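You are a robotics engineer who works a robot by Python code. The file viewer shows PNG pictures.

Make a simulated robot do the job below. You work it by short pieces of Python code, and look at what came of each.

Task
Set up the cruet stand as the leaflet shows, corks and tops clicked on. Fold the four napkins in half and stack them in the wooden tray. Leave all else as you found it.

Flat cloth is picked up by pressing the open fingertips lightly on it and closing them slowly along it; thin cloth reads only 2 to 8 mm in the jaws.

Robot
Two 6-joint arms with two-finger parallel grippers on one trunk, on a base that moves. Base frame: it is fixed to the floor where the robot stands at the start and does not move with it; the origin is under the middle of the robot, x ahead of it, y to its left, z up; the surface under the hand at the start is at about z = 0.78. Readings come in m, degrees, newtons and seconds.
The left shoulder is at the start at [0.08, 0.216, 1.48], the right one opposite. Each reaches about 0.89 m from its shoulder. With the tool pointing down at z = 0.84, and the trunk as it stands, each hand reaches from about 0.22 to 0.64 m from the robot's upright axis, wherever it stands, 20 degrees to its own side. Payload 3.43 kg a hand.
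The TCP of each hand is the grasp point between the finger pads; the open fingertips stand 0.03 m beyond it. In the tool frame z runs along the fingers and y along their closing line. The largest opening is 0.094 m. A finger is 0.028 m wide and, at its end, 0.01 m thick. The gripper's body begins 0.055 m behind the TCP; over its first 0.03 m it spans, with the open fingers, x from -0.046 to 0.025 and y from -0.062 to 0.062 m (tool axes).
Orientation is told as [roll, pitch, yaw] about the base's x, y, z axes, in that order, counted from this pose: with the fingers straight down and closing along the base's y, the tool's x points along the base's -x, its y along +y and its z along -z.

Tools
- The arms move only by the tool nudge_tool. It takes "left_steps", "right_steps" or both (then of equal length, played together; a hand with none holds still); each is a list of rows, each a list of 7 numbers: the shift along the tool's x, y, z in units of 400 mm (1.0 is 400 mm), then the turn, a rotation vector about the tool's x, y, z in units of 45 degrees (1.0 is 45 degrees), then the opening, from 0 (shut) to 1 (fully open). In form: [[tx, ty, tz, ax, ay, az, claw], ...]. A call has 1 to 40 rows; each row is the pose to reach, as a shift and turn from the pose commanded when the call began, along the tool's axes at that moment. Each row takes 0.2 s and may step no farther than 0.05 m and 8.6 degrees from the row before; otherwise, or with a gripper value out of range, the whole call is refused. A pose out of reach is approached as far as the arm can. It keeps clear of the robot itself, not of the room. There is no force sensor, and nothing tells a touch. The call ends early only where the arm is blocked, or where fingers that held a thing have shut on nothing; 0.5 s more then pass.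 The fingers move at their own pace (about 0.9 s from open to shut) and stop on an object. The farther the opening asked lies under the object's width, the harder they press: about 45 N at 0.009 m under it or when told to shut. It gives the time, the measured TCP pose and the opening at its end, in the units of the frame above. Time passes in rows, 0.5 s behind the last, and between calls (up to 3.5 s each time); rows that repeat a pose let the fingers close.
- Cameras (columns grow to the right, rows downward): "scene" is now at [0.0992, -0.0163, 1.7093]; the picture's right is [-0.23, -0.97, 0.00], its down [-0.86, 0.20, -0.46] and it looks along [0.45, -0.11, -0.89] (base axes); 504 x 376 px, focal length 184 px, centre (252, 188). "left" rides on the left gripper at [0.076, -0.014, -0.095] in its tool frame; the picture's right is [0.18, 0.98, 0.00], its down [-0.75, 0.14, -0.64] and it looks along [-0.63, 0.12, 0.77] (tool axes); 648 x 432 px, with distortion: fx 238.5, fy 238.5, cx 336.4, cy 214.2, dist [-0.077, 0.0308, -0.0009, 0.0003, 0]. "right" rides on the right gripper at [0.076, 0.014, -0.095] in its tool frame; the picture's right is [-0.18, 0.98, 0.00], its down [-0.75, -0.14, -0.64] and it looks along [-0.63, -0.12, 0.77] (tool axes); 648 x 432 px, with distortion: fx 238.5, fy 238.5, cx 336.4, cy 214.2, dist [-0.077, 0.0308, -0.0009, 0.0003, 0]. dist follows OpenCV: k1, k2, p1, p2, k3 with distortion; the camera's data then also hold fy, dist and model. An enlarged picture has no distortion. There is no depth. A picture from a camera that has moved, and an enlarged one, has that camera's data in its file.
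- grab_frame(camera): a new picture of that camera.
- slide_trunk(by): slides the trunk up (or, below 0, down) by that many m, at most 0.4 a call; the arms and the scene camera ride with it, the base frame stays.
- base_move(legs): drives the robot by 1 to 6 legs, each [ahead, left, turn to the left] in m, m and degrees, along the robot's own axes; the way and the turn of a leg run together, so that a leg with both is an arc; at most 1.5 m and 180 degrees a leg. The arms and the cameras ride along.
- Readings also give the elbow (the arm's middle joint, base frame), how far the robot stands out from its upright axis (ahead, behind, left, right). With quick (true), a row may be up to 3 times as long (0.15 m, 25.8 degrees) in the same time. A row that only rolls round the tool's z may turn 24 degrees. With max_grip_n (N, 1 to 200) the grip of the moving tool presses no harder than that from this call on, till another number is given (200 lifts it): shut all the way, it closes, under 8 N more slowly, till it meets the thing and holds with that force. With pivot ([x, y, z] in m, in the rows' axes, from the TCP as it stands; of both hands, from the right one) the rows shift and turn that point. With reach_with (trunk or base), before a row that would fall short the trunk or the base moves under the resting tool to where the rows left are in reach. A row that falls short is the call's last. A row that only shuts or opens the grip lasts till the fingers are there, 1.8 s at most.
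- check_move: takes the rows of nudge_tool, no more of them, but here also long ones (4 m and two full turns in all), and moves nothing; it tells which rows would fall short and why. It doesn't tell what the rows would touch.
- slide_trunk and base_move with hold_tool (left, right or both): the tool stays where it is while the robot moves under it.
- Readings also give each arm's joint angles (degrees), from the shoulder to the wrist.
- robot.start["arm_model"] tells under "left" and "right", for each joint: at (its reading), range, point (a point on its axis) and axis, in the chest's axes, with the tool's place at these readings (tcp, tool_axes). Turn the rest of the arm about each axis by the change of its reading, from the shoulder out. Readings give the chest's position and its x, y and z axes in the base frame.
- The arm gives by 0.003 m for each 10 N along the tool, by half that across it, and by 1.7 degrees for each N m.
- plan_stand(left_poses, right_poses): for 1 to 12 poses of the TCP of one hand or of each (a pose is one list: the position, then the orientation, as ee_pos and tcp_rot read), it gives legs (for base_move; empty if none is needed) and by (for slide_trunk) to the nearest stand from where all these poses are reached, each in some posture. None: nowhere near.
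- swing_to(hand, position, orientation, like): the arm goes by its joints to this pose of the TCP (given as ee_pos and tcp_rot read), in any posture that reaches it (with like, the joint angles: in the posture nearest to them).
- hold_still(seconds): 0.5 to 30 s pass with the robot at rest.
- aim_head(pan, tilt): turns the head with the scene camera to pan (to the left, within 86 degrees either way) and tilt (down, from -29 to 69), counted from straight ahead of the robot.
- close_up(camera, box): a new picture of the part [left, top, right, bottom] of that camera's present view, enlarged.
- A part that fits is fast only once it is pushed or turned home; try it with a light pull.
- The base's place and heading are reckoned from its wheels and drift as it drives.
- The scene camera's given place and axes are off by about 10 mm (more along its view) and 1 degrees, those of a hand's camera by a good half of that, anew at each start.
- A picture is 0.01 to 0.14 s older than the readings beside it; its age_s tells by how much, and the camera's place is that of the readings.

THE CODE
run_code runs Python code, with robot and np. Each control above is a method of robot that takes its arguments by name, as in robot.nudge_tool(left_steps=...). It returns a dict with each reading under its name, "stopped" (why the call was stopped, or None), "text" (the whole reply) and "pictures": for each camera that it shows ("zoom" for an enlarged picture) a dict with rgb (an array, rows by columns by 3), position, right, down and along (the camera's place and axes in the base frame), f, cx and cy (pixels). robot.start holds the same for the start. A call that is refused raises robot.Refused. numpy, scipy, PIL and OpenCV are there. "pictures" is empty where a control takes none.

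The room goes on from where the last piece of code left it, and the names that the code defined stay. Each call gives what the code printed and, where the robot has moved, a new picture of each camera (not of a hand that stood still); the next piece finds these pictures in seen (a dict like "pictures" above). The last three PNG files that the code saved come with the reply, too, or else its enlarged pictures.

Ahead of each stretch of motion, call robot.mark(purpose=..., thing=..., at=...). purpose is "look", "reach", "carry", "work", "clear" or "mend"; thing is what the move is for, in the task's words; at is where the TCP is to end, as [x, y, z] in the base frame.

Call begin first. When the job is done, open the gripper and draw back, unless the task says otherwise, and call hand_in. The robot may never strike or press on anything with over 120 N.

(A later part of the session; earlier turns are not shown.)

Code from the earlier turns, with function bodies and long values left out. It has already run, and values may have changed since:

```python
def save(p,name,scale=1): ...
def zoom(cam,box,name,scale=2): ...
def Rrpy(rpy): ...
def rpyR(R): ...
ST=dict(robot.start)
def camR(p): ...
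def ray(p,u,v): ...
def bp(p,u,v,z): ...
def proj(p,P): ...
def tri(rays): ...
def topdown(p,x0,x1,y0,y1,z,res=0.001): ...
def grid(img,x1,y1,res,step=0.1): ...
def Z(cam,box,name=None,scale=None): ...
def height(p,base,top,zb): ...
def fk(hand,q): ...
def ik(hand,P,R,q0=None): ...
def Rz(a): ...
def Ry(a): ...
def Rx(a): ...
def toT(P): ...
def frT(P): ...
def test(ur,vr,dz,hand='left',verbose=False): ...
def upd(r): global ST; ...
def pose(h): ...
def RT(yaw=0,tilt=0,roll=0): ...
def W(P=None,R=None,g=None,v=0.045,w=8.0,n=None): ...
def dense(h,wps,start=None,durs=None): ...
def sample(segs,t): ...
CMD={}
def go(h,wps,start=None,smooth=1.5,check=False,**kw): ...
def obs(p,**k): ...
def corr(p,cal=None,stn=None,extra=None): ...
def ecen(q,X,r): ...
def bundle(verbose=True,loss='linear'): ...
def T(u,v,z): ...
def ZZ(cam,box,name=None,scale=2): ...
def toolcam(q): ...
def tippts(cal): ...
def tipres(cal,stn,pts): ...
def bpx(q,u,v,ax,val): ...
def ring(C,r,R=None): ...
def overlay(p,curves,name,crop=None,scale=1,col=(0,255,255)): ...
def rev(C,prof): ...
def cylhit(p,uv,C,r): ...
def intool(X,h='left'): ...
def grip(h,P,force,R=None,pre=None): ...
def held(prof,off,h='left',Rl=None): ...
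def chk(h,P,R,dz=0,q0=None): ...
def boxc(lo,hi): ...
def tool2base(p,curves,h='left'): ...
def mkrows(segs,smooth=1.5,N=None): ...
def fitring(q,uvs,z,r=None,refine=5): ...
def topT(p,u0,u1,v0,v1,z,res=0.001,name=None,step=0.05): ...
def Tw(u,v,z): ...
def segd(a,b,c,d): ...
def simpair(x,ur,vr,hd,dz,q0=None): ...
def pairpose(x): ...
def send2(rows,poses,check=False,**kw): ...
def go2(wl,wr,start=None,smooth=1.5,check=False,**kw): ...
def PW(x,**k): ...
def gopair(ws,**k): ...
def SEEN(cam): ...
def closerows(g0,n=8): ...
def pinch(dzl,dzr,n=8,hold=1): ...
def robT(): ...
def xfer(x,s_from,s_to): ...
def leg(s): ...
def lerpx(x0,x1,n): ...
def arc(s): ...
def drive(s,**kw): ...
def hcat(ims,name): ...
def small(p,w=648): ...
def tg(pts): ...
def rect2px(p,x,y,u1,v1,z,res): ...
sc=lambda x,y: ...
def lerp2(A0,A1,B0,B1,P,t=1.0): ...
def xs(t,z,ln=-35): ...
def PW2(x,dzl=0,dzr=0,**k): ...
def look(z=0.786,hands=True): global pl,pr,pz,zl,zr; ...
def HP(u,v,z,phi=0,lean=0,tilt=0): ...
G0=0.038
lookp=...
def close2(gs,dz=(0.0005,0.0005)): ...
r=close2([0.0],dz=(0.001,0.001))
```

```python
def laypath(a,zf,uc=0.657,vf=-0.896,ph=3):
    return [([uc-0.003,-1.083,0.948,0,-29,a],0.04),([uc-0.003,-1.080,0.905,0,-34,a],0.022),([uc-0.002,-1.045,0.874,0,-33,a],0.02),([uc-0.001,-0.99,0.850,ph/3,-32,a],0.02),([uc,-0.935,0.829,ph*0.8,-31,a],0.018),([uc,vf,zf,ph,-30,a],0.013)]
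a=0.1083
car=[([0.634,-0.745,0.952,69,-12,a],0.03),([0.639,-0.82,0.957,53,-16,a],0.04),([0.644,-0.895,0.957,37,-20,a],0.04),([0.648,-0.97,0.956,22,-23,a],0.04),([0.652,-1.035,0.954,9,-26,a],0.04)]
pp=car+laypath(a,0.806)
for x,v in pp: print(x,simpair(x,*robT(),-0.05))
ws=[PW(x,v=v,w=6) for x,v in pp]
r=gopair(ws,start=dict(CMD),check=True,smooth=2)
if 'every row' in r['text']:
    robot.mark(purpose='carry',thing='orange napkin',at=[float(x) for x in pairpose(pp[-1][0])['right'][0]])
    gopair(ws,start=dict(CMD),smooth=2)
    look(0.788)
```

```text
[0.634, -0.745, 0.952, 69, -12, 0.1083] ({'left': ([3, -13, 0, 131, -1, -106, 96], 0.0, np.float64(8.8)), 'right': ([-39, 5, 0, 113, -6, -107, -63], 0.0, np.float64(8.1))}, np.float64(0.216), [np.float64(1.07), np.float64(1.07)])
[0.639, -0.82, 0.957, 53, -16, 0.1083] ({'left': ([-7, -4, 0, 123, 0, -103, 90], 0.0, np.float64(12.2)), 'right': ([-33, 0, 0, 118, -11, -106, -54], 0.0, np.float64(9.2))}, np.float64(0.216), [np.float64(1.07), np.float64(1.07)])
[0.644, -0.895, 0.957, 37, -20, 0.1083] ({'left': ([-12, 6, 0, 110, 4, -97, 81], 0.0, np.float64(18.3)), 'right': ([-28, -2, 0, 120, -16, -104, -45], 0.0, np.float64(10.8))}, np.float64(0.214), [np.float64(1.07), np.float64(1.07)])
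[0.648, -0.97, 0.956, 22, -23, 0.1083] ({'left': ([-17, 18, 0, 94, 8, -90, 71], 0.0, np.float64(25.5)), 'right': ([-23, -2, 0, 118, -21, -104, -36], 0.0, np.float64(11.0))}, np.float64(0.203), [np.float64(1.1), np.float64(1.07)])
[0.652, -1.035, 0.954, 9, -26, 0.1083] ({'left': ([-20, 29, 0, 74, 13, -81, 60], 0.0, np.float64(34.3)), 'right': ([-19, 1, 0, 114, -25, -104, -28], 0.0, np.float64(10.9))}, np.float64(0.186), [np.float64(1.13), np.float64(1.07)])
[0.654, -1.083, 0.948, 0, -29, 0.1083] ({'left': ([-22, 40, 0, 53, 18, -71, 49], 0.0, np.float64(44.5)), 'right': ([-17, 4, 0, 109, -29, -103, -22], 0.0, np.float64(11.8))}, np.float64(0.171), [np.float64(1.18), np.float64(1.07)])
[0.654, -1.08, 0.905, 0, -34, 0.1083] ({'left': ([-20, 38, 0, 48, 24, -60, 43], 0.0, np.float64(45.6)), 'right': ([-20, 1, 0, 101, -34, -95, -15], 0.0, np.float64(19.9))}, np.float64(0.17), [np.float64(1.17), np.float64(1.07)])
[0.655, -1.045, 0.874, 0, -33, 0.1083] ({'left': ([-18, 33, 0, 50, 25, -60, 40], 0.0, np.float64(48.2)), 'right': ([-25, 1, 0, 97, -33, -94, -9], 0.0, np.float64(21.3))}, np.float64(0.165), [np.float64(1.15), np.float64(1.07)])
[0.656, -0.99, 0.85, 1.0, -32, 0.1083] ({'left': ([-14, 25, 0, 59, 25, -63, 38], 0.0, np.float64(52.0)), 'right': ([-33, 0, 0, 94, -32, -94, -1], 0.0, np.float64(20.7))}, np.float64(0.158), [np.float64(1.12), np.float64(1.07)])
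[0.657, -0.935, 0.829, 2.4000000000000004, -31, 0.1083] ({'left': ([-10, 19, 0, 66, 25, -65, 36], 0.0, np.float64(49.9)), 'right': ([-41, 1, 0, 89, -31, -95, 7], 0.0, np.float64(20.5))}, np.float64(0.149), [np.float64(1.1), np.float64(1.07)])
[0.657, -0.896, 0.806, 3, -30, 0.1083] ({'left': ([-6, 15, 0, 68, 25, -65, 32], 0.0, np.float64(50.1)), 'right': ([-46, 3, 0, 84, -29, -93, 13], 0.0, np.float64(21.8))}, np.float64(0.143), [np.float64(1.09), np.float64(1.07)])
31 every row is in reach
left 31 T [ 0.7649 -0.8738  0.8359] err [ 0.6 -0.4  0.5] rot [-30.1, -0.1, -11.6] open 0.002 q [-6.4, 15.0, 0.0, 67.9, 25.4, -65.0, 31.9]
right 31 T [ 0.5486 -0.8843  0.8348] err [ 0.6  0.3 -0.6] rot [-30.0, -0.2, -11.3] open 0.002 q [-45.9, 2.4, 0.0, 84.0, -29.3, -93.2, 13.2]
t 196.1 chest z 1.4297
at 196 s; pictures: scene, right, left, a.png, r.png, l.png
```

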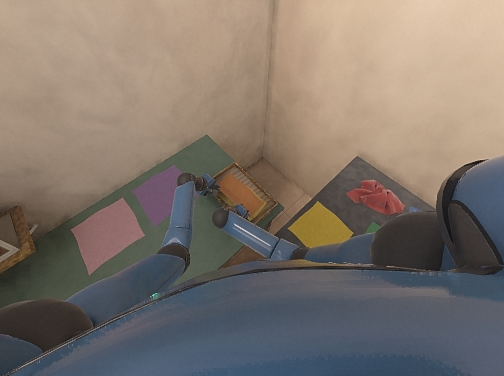

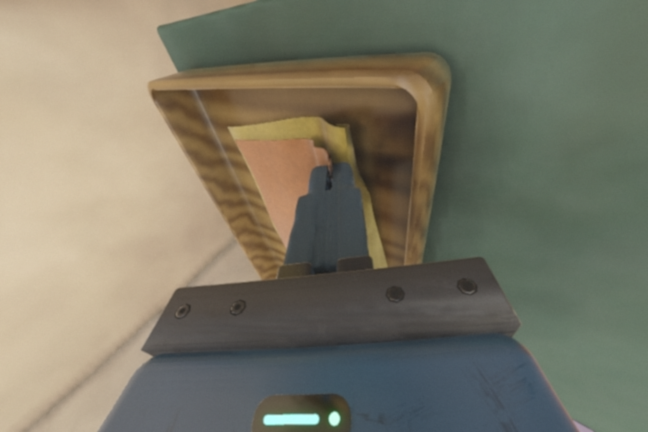

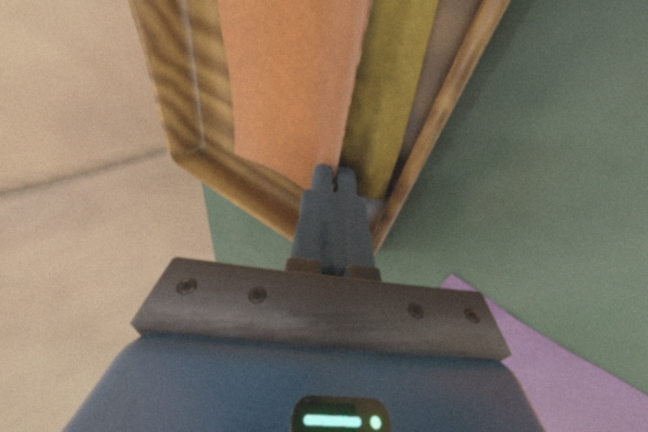

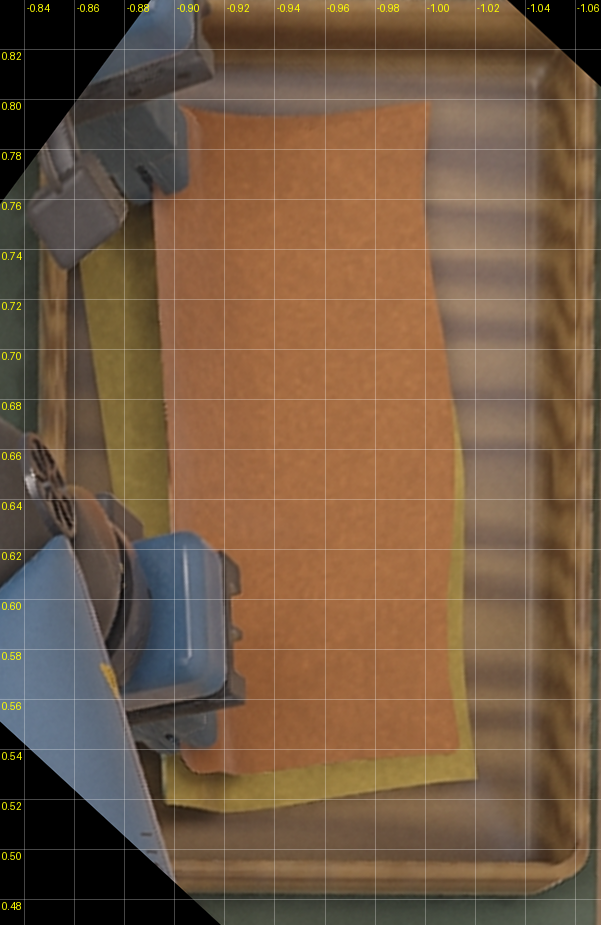

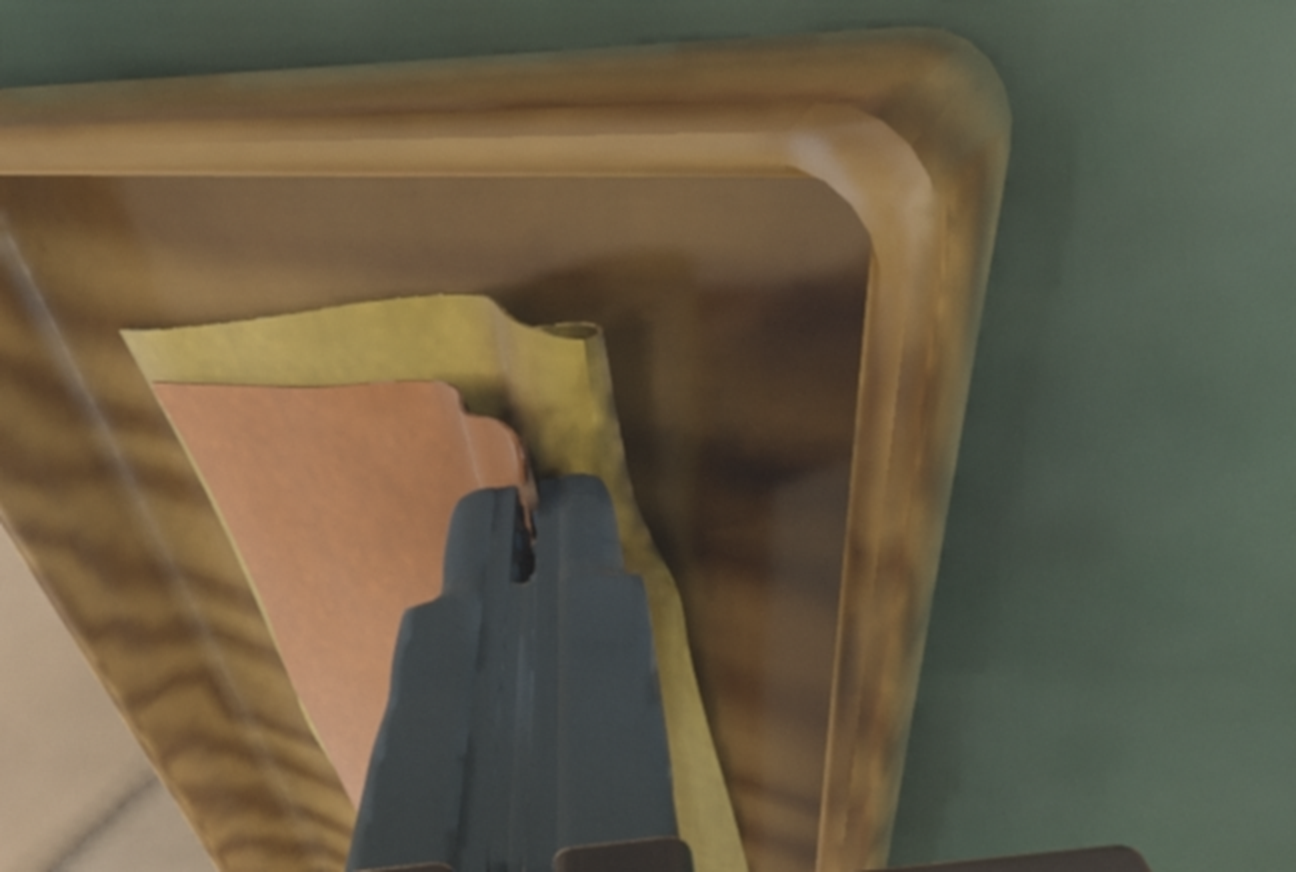

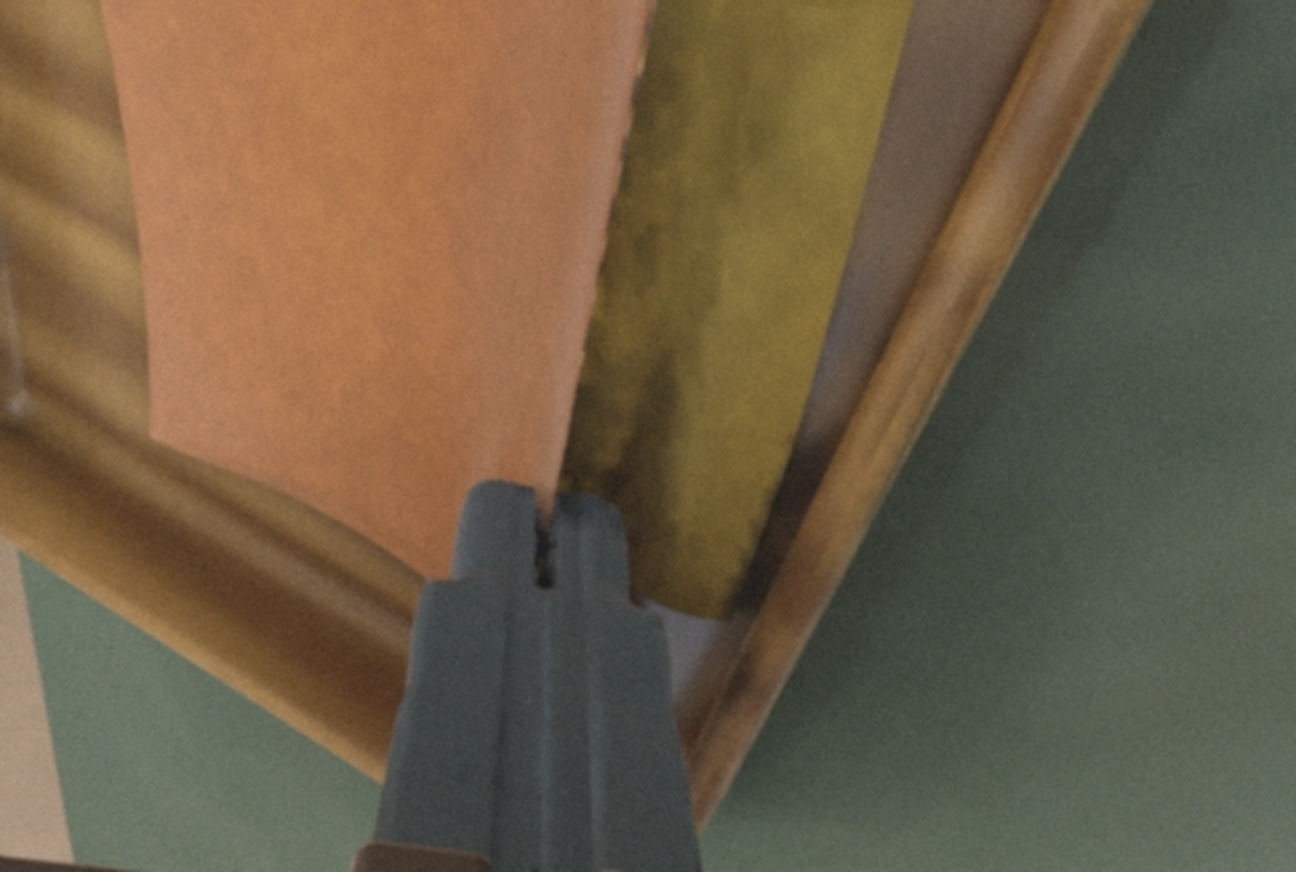

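```python
pf=ZZ('scene',[65,150,215,280],None,2)
topT(pf,0.76,1.12,-0.84,-0.18,0.7785,0.0006,'a.png',0.02)
def corners(p,hue,u0,u1,v0,v1,z=0.7785,res=0.0005):
    img=topT(p,u0,u1,v0,v1,z,res); return img
for a_ in [(0.835,-0.667,0.777,0),(0.535,-0.667,0.777,0),(0.86,-0.44,0.777,45),(0.56,-0.75,0.777,45),(0.835,-0.36,0.777,0)]:
    print(a_,chk('left',*HP(*a_),q0=ST['left_joint angles']))
```

```text
(0.835, -0.667, 0.777, 0) (array([  9.9,  18.1,   0. ,  63.8,  -0. , -82. ,  20.2]), 0.0, np.float64(33.0))
(0.535, -0.667, 0.777, 0) (array([-20.7, -23.2,   0. , 107.9,  -0. , -84.7,  50.7]), 0.0, np.float64(30.3))
(0.86, -0.44, 0.777, 45) (array([ 38.7,  18.6,   0. ,  63.2,  -0. , -81.8,  36.4]), 0.0, np.float64(33.2))
(0.56, -0.75, 0.777, 45) (array([-27.3, -10.5,   0. ,  98. ,  -0. , -87.5, 102.4]), 0.0, np.float64(27.5))
(0.835, -0.36, 0.777, 0) (array([ 49.2,  17.6,   0. ,  64.7,  -0. , -82.2, -19.1]), 0.0, np.float64(32.8))
at 196 s; pictures: a.png
```

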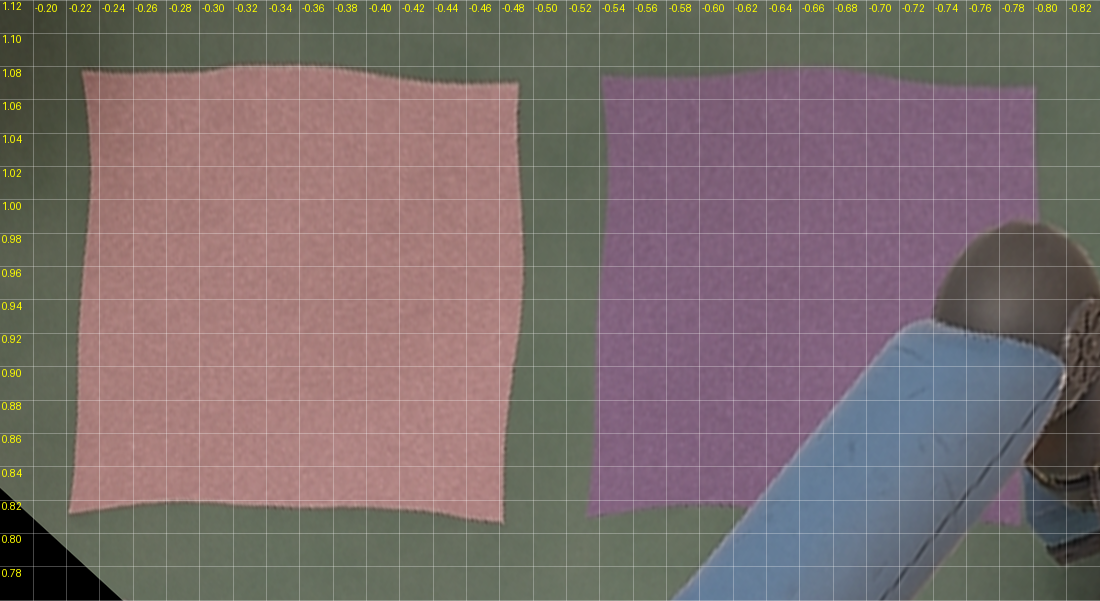

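```python
xl=pp[-1][0]
def release(xl):
    x1=list(xl); x1[1]+=0.001; x1[2]+=0.001
    x2=list(xl); x2[1]+=0.002; x2[2]+=0.003
    x3=list(xl); x3[1]+=0.018; x3[2]+=0.036; x3[4]=-28
    return [PW(x1,g=0.02,n=1),PW(x2,g=0.02,n=2.5),PW(x3,g=0.02,v=0.014)],x3
ws,x3=release(xl)
robot.mark(purpose='clear',thing='orange napkin',at=[float(x) for x in pairpose(x3)['right'][0]])
gopair(ws,start=dict(CMD),smooth=1)
look(0.788,False)
RW=HP(0.585,-0.865,0.868,55,-4)
wl=[W(*HP(0.79,-0.80,0.86,1,-16),g=0.05,v=0.04,w=7),W(*HP(0.83,-0.69,0.82,-1,-2),g=0.094,v=0.04,w=7),W(*HP(0.835,-0.665,0.797,-1.2,0),g=0.094,v=0.025),W(*HP(0.835,-0.665,0.785,-1.2,0),g=0.094,v=0.008)]
wr=[W(*HP(0.56,-0.872,0.862,18,-18),g=0.028,v=0.04,w=7),W(*HP(0.578,-0.866,0.868,44,-7),g=G0,v=0.04,w=8),W(*RW,g=G0,w=8),W(*RW,g=G0)]
r=go2(wl,wr,start=dict(CMD),check=True)
if 'every row' in r['text']:
    robot.mark(purpose='reach',thing='purple napkin',at=[float(x) for x in wl[-1]['P']])
    go2(wl,wr,start=dict(CMD))
    pz=ZZ('scene',[205,160,290,224],None,2)
    topT(pz,0.47,0.84,-1.07,-0.83,0.788,0.0004,'b.png',0.02)
```

```text
left 8 T [ 0.764  -0.8572  0.8721] err [-0.3 -0.8  0.1] rot [-28.3, -0.2, -11.1] open 0.0211 q [-5.4, 12.4, 0.0, 78.6, 22.6, -73.6, 35.4]
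right 8 T [ 0.5477 -0.8679  0.871 ] err [-0.3 -0.1 -1. ] rot [-27.8, 0.0, -11.2] open 0.0211 q [-47.4, 2.1, 0.0, 91.6, -27.4, -99.9, 11.1]
t 199.1 chest z 1.4297
11 every row is in reach
left 11 T [ 0.835  -0.666   0.8192] err [-0.  -1.   0.2] rot [-0.3, -0.2, -15.3] open 0.094 q [10.0, 17.5, 0.0, 66.4, 0.2, -83.6, 18.9]
right 11 T [ 0.5832 -0.8641  0.901 ] err [ 0.1 -0.5 -0.9] rot [-4.0, -0.2, 40.5] open 0.0371 q [-33.9, 4.3, 0.0, 98.5, -2.4, -99.6, -51.3]
t 201.9 chest z 1.4297
at 202 s; pictures: scene, right, left, a.png, b.png
```

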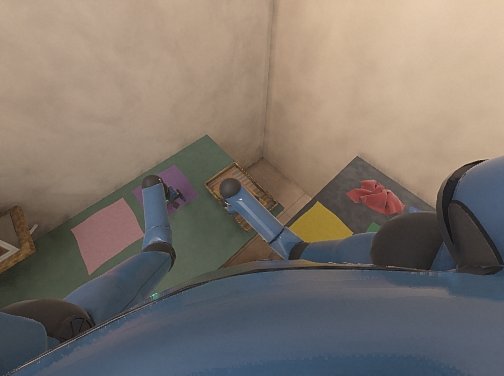

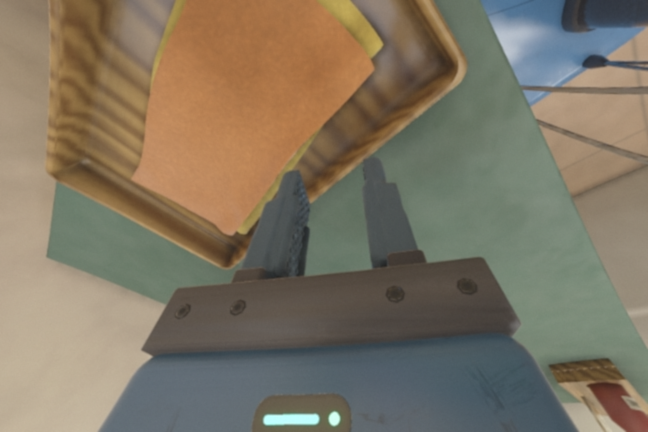

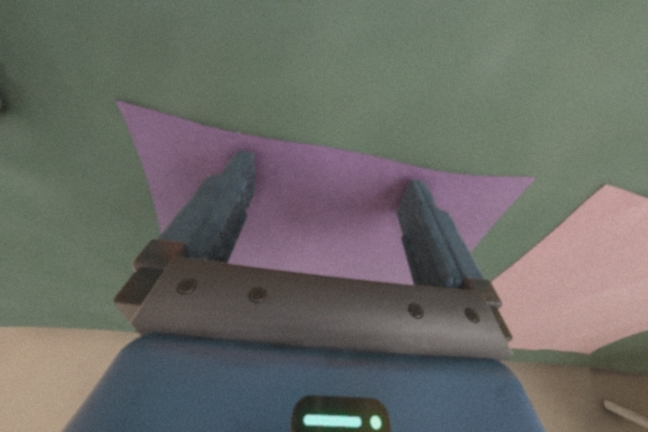

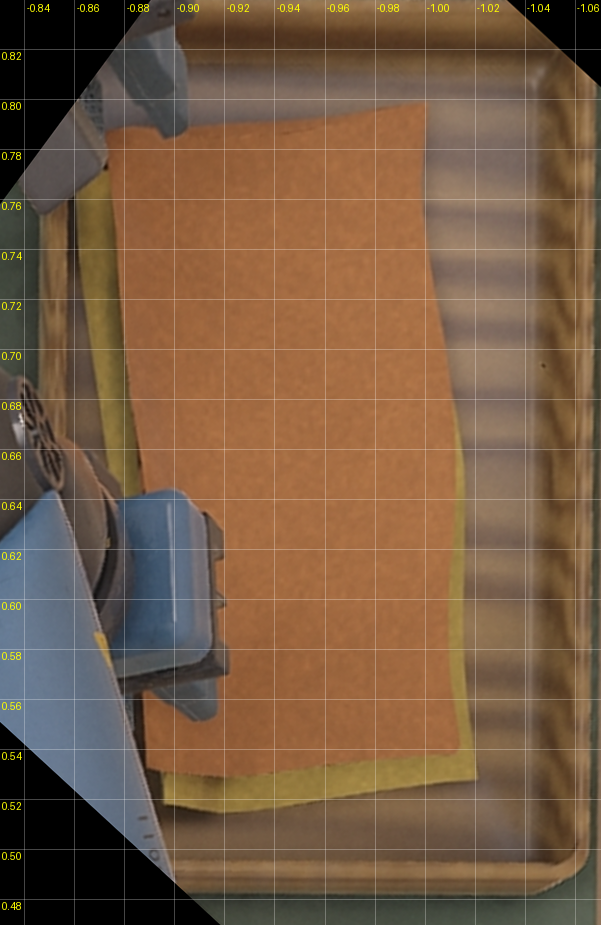

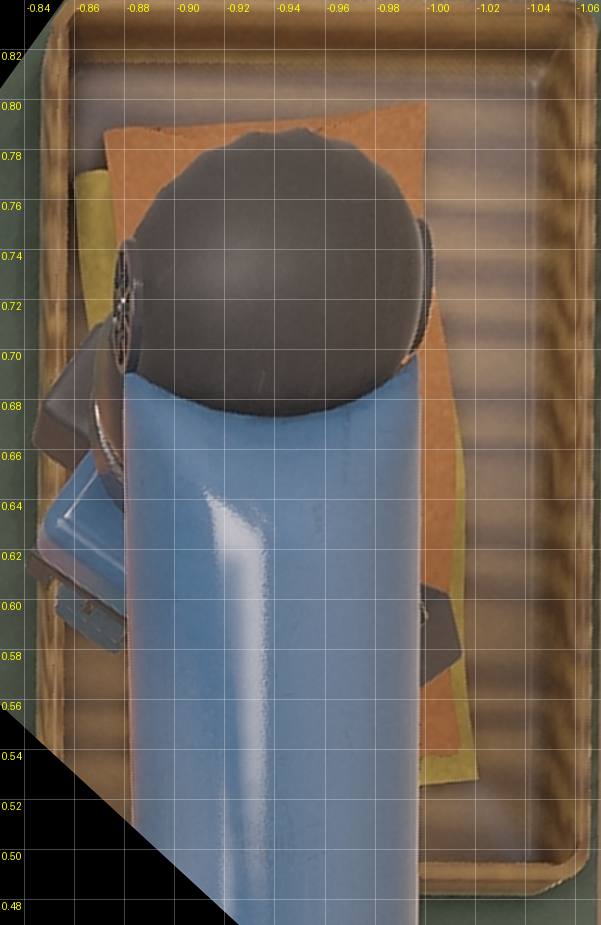

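```python
robot.mark(purpose='work',thing='purple napkin',at=[float(x) for x in HP(0.532,-0.665,0.7756,-1.2,0)[0]])
go('left',[W(*HP(0.835,-0.665,0.7756,-1.2,0),v=0.004),W(n=1.2),W(*HP(0.82,-0.665,0.7756,-1.2,0),v=0.008),W(*HP(0.55,-0.665,0.7756,-1.2,0),v=0.017),W(*HP(0.532,-0.665,0.7756,-1.2,0),v=0.008)],start=CMD['left'],smooth=1.2)
P0=lookp([140,180,255,290],0.63,-0.67)
```

```text
left rows 25 T [ 0.5344 -0.666   0.8119] err [ 2.3925 -0.9577  2.3   ] rot [-0.2, -0.5, -15.5] open 0.094 q [-20.9, -23.7, 0.0, 108.5, -0.3, -84.3, 49.7] t 207.3
at 207 s; pictures: scene, left, a.png
```

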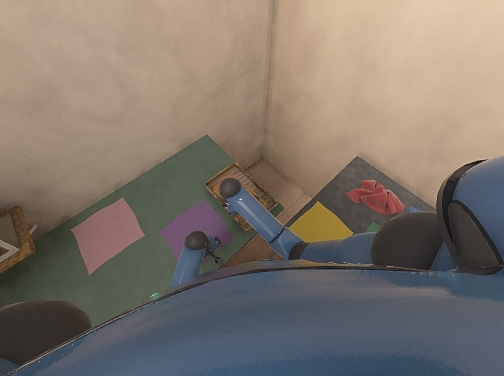

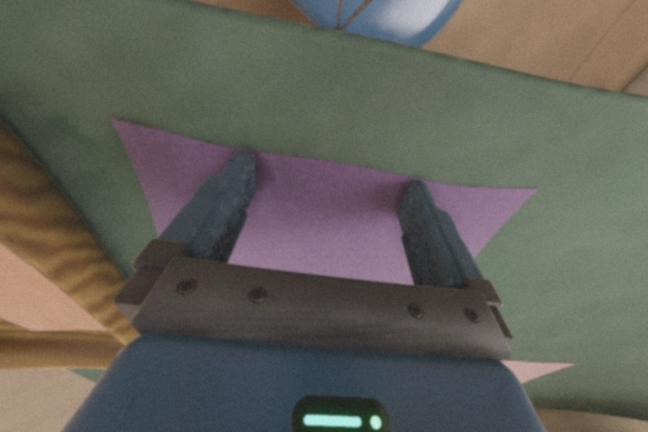

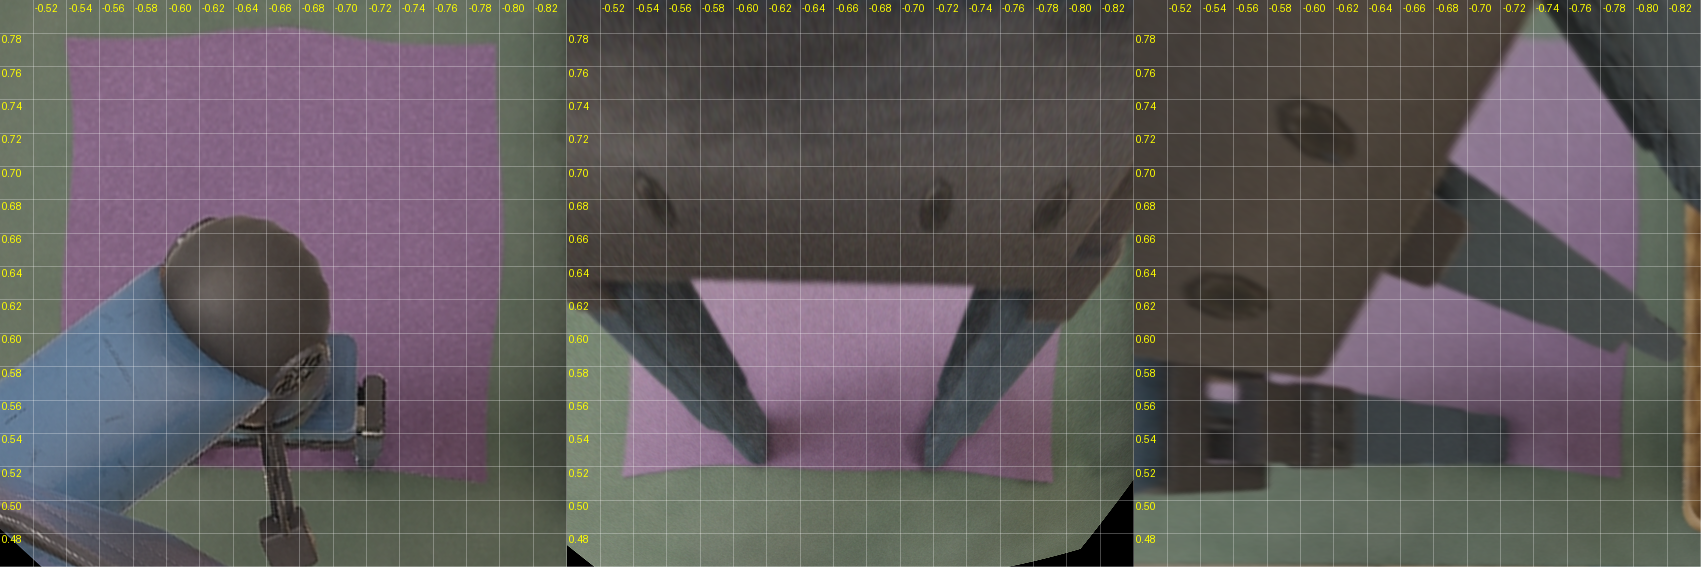

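```python
def pair_wp(x,**k): return PW(x,**k)
XP=[0.644,-0.670,0.7748,88.4,0,0.108]
def atz(x,z): y=list(x); y[2]=z; return y
wl=[W(*HP(0.533,-0.664,0.792,-1.2,0),g=0.094,v=0.01),W(*HP(0.60,-0.595,0.812,52,0),g=0.055,v=0.04,w=8)]
wr=[W(*HP(0.59,-0.862,0.868,58,-3),g=G0),W(*HP(0.622,-0.818,0.848,77,0),g=G0,v=0.04,w=8)]
for z,v in ((0.795,0.025),(0.782,0.008),(0.7748,0.004)):
    a_,b_=PW(atz(XP,z),v=v,w=8,g=G0); wl.append(a_); wr.append(b_)
r=go2(wl,wr,start=dict(CMD),check=True,smooth=1.2)
if 'every row' in r['text']:
    robot.mark(purpose='reach',thing='purple napkin',at=[float(x) for x in wr[-1]['P']])
    go2(wl,wr,start=dict(CMD),smooth=1.2)
    P1=lookp([150,190,250,290],0.645,-0.67)
```

```text
18 every row is in reach
left 18 T [ 0.6471 -0.5628  0.8118] err [ 0.1 -0.8  3. ] rot [-0.2, -0.2, 74.3] open 0.0378 q [17.4, -16.5, 0.0, 103.1, -0.2, -86.5, 101.2]
right 18 T [ 0.6412 -0.778   0.8111] err [ 0.3 -0.   2.3] rot [0.0, 0.0, 74.2] open 0.0371 q [-43.0, 19.5, 0.0, 61.7, 0.1, -81.2, -75.5]
t 211.4 chest z 1.4298
at 211 s; pictures: scene, right, left, a.png
```

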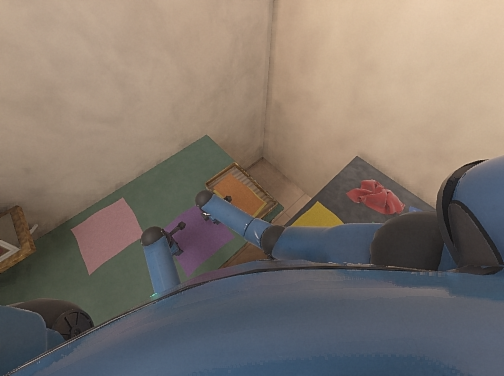

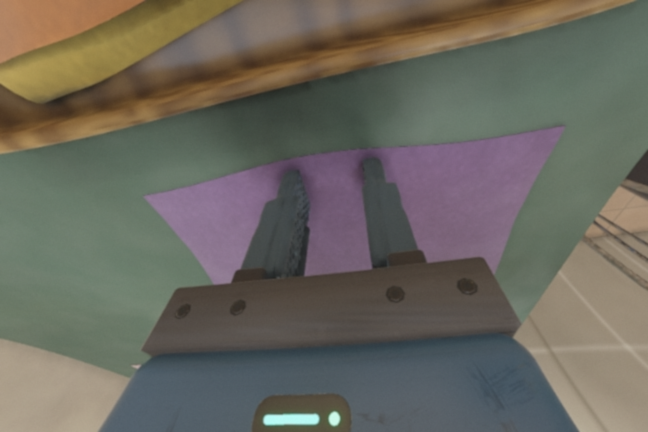

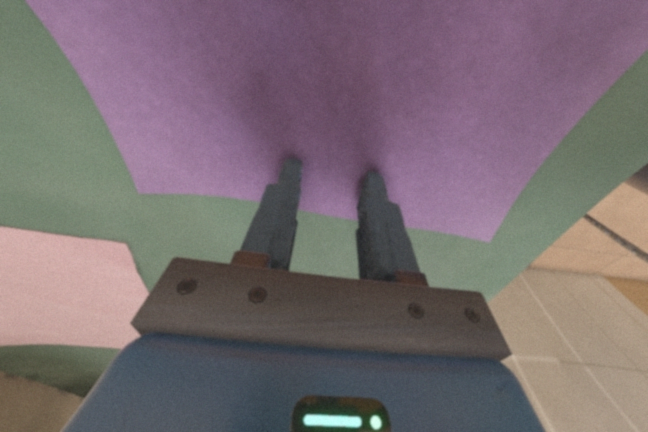

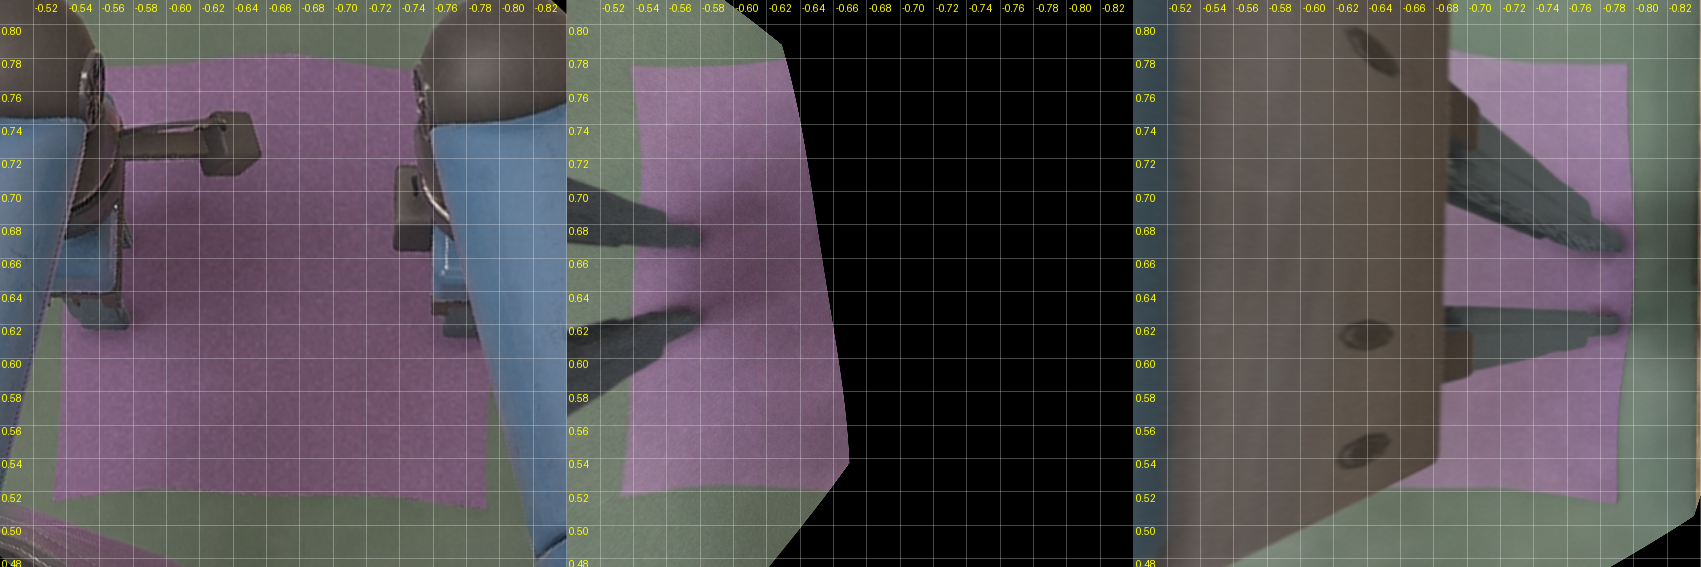

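```python
r=close2([0.0345,0.031,0.0275,0.024,0.0205,0.017,0.0135,0.009,0.0],dz=(0.0002,0.0008))
P2=lookp([150,190,250,290],0.645,-0.67)
zr=ZZ('right',[200,70,460,240],'r.png',2)
zl=ZZ('left',[200,70,460,240],'l.png',2)
```

```text
left 9 T [ 0.6478 -0.5631  0.8118] err [ 0.8 -1.   3.2] rot [-0.3, 0.0, 74.4] open 0.002 q [17.5, -16.4, 0.0, 103.1, 0.0, -86.5, 101.2]
right 9 T [ 0.6417 -0.7771  0.8112] err [0.8 0.8 3.2] rot [0.0, -0.1, 74.3] open 0.002 q [-43.1, 19.6, 0.0, 61.6, 0.1, -81.2, -75.5]
t 215.7 chest z 1.4297
at 216 s; pictures: scene, right, left, a.png, r.png, l.png
```

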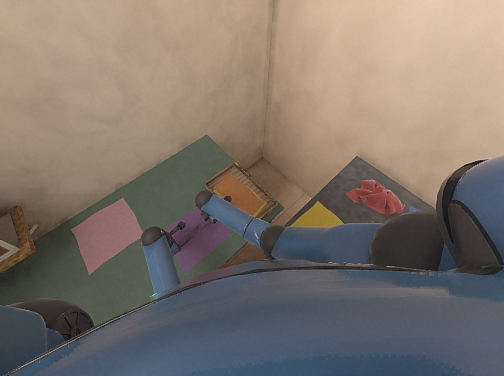

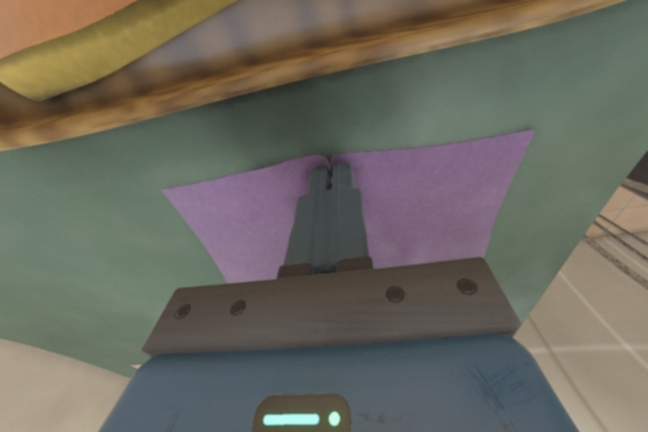

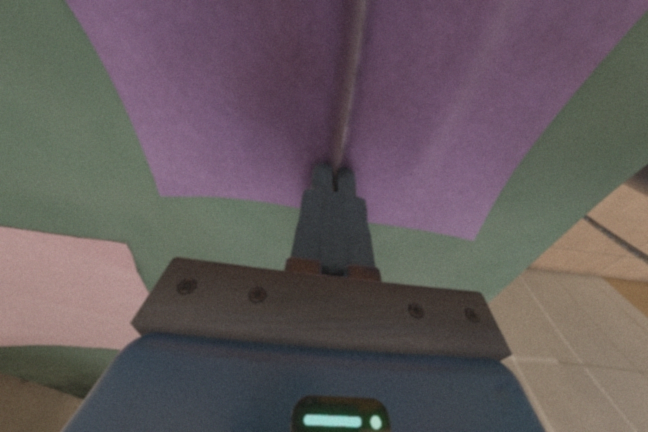

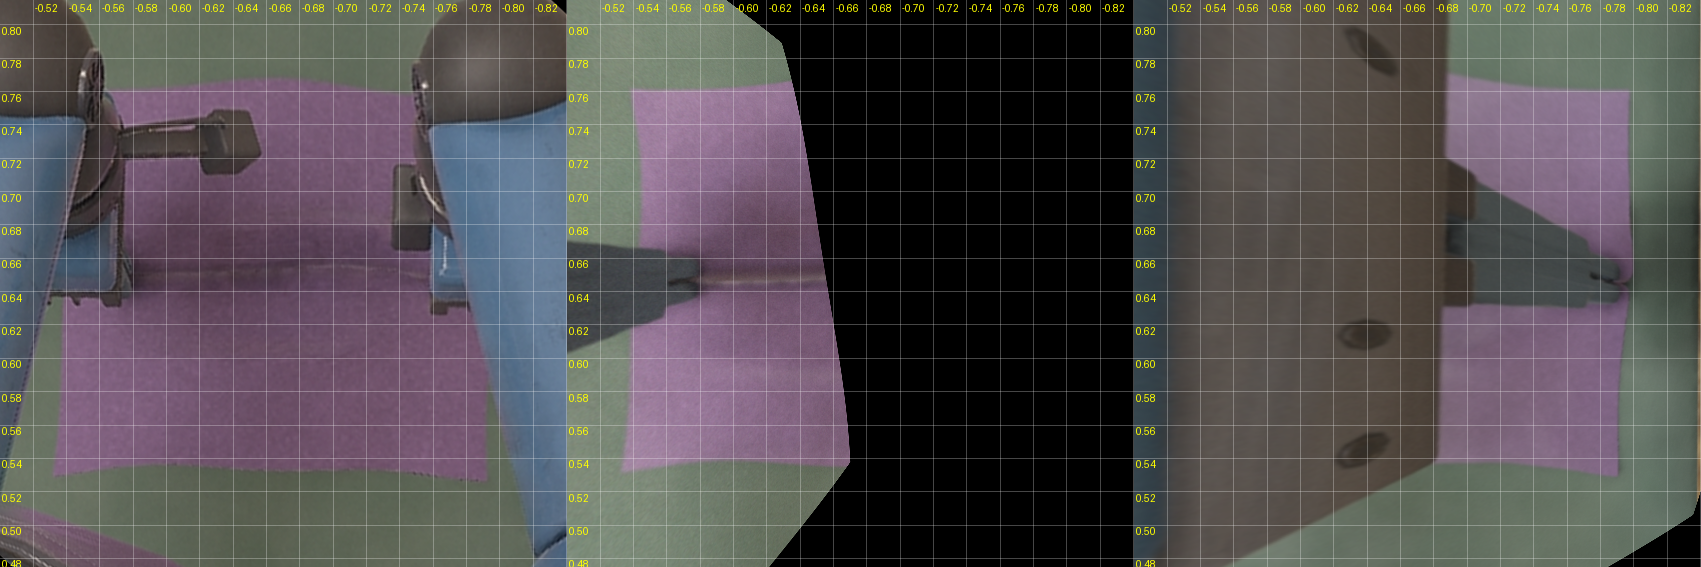

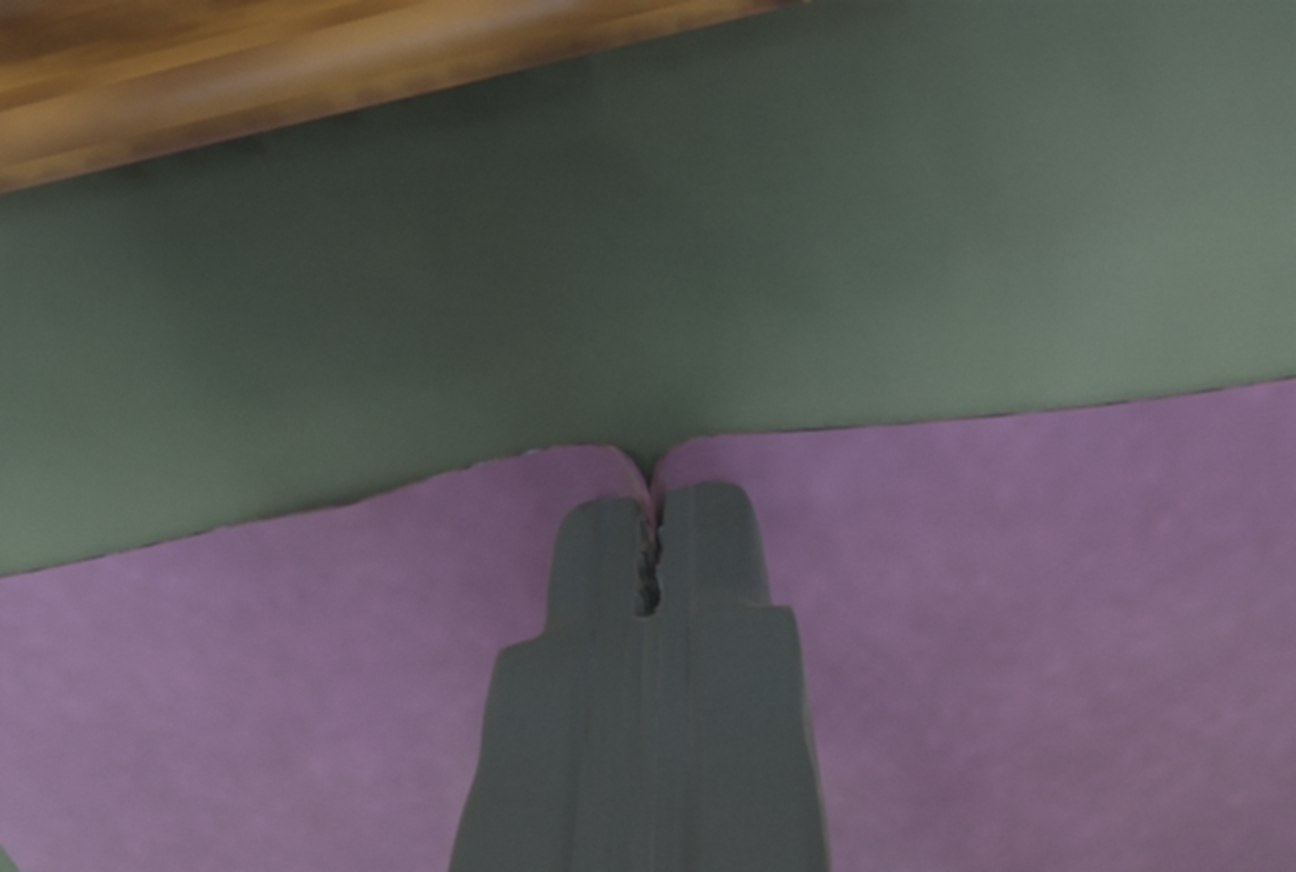

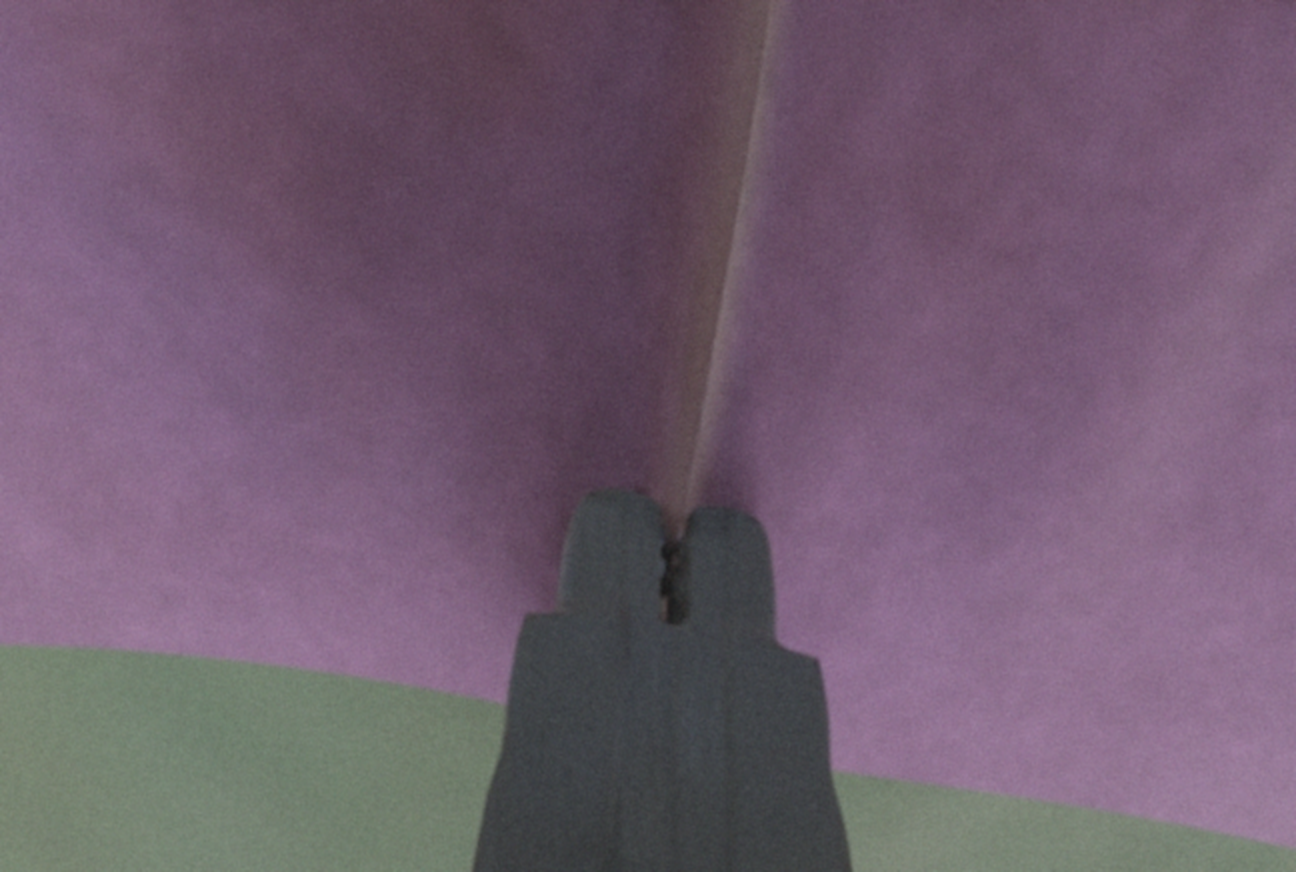

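```python
def liftp(XP):
    u,v,z,ph,_,a=XP
    return [PW([u,v,0.80,ph,0,a],v=0.012),PW([u,v-0.002,0.87,ph,0,a],v=0.025),PW([u-0.002,v-0.02,0.925,ph-5.3,-6,a+0.0003],v=0.025)]
ws=liftp(XP)
robot.mark(purpose='work',thing='purple napkin',at=[float(x) for x in ws[-1][1]['P']])
gopair(ws,start=dict(CMD),smooth=1.5)
zr=ZZ('right',[200,50,460,220],'r.png',2)
pz=ZZ('scene',[130,170,270,275],'a.png',2)
```

```text
left 9 T [ 0.651  -0.5825  0.9591] err [-0.5 -0.4  0.3] rot [-6.3, 0.1, 68.9] open 0.002 q [12.5, -17.4, 0.0, 130.5, -1.1, -106.8, 100.3]
right 9 T [ 0.6255 -0.797   0.9588] err [ 0.1  0.1 -0. ] rot [-6.1, -0.2, 69.1] open 0.002 q [-41.9, 12.2, 0.0, 98.8, -1.8, -105.1, -72.0]
t 218.0 chest z 1.4297
at 219 s; pictures: scene, right, left, r.png, a.png
```

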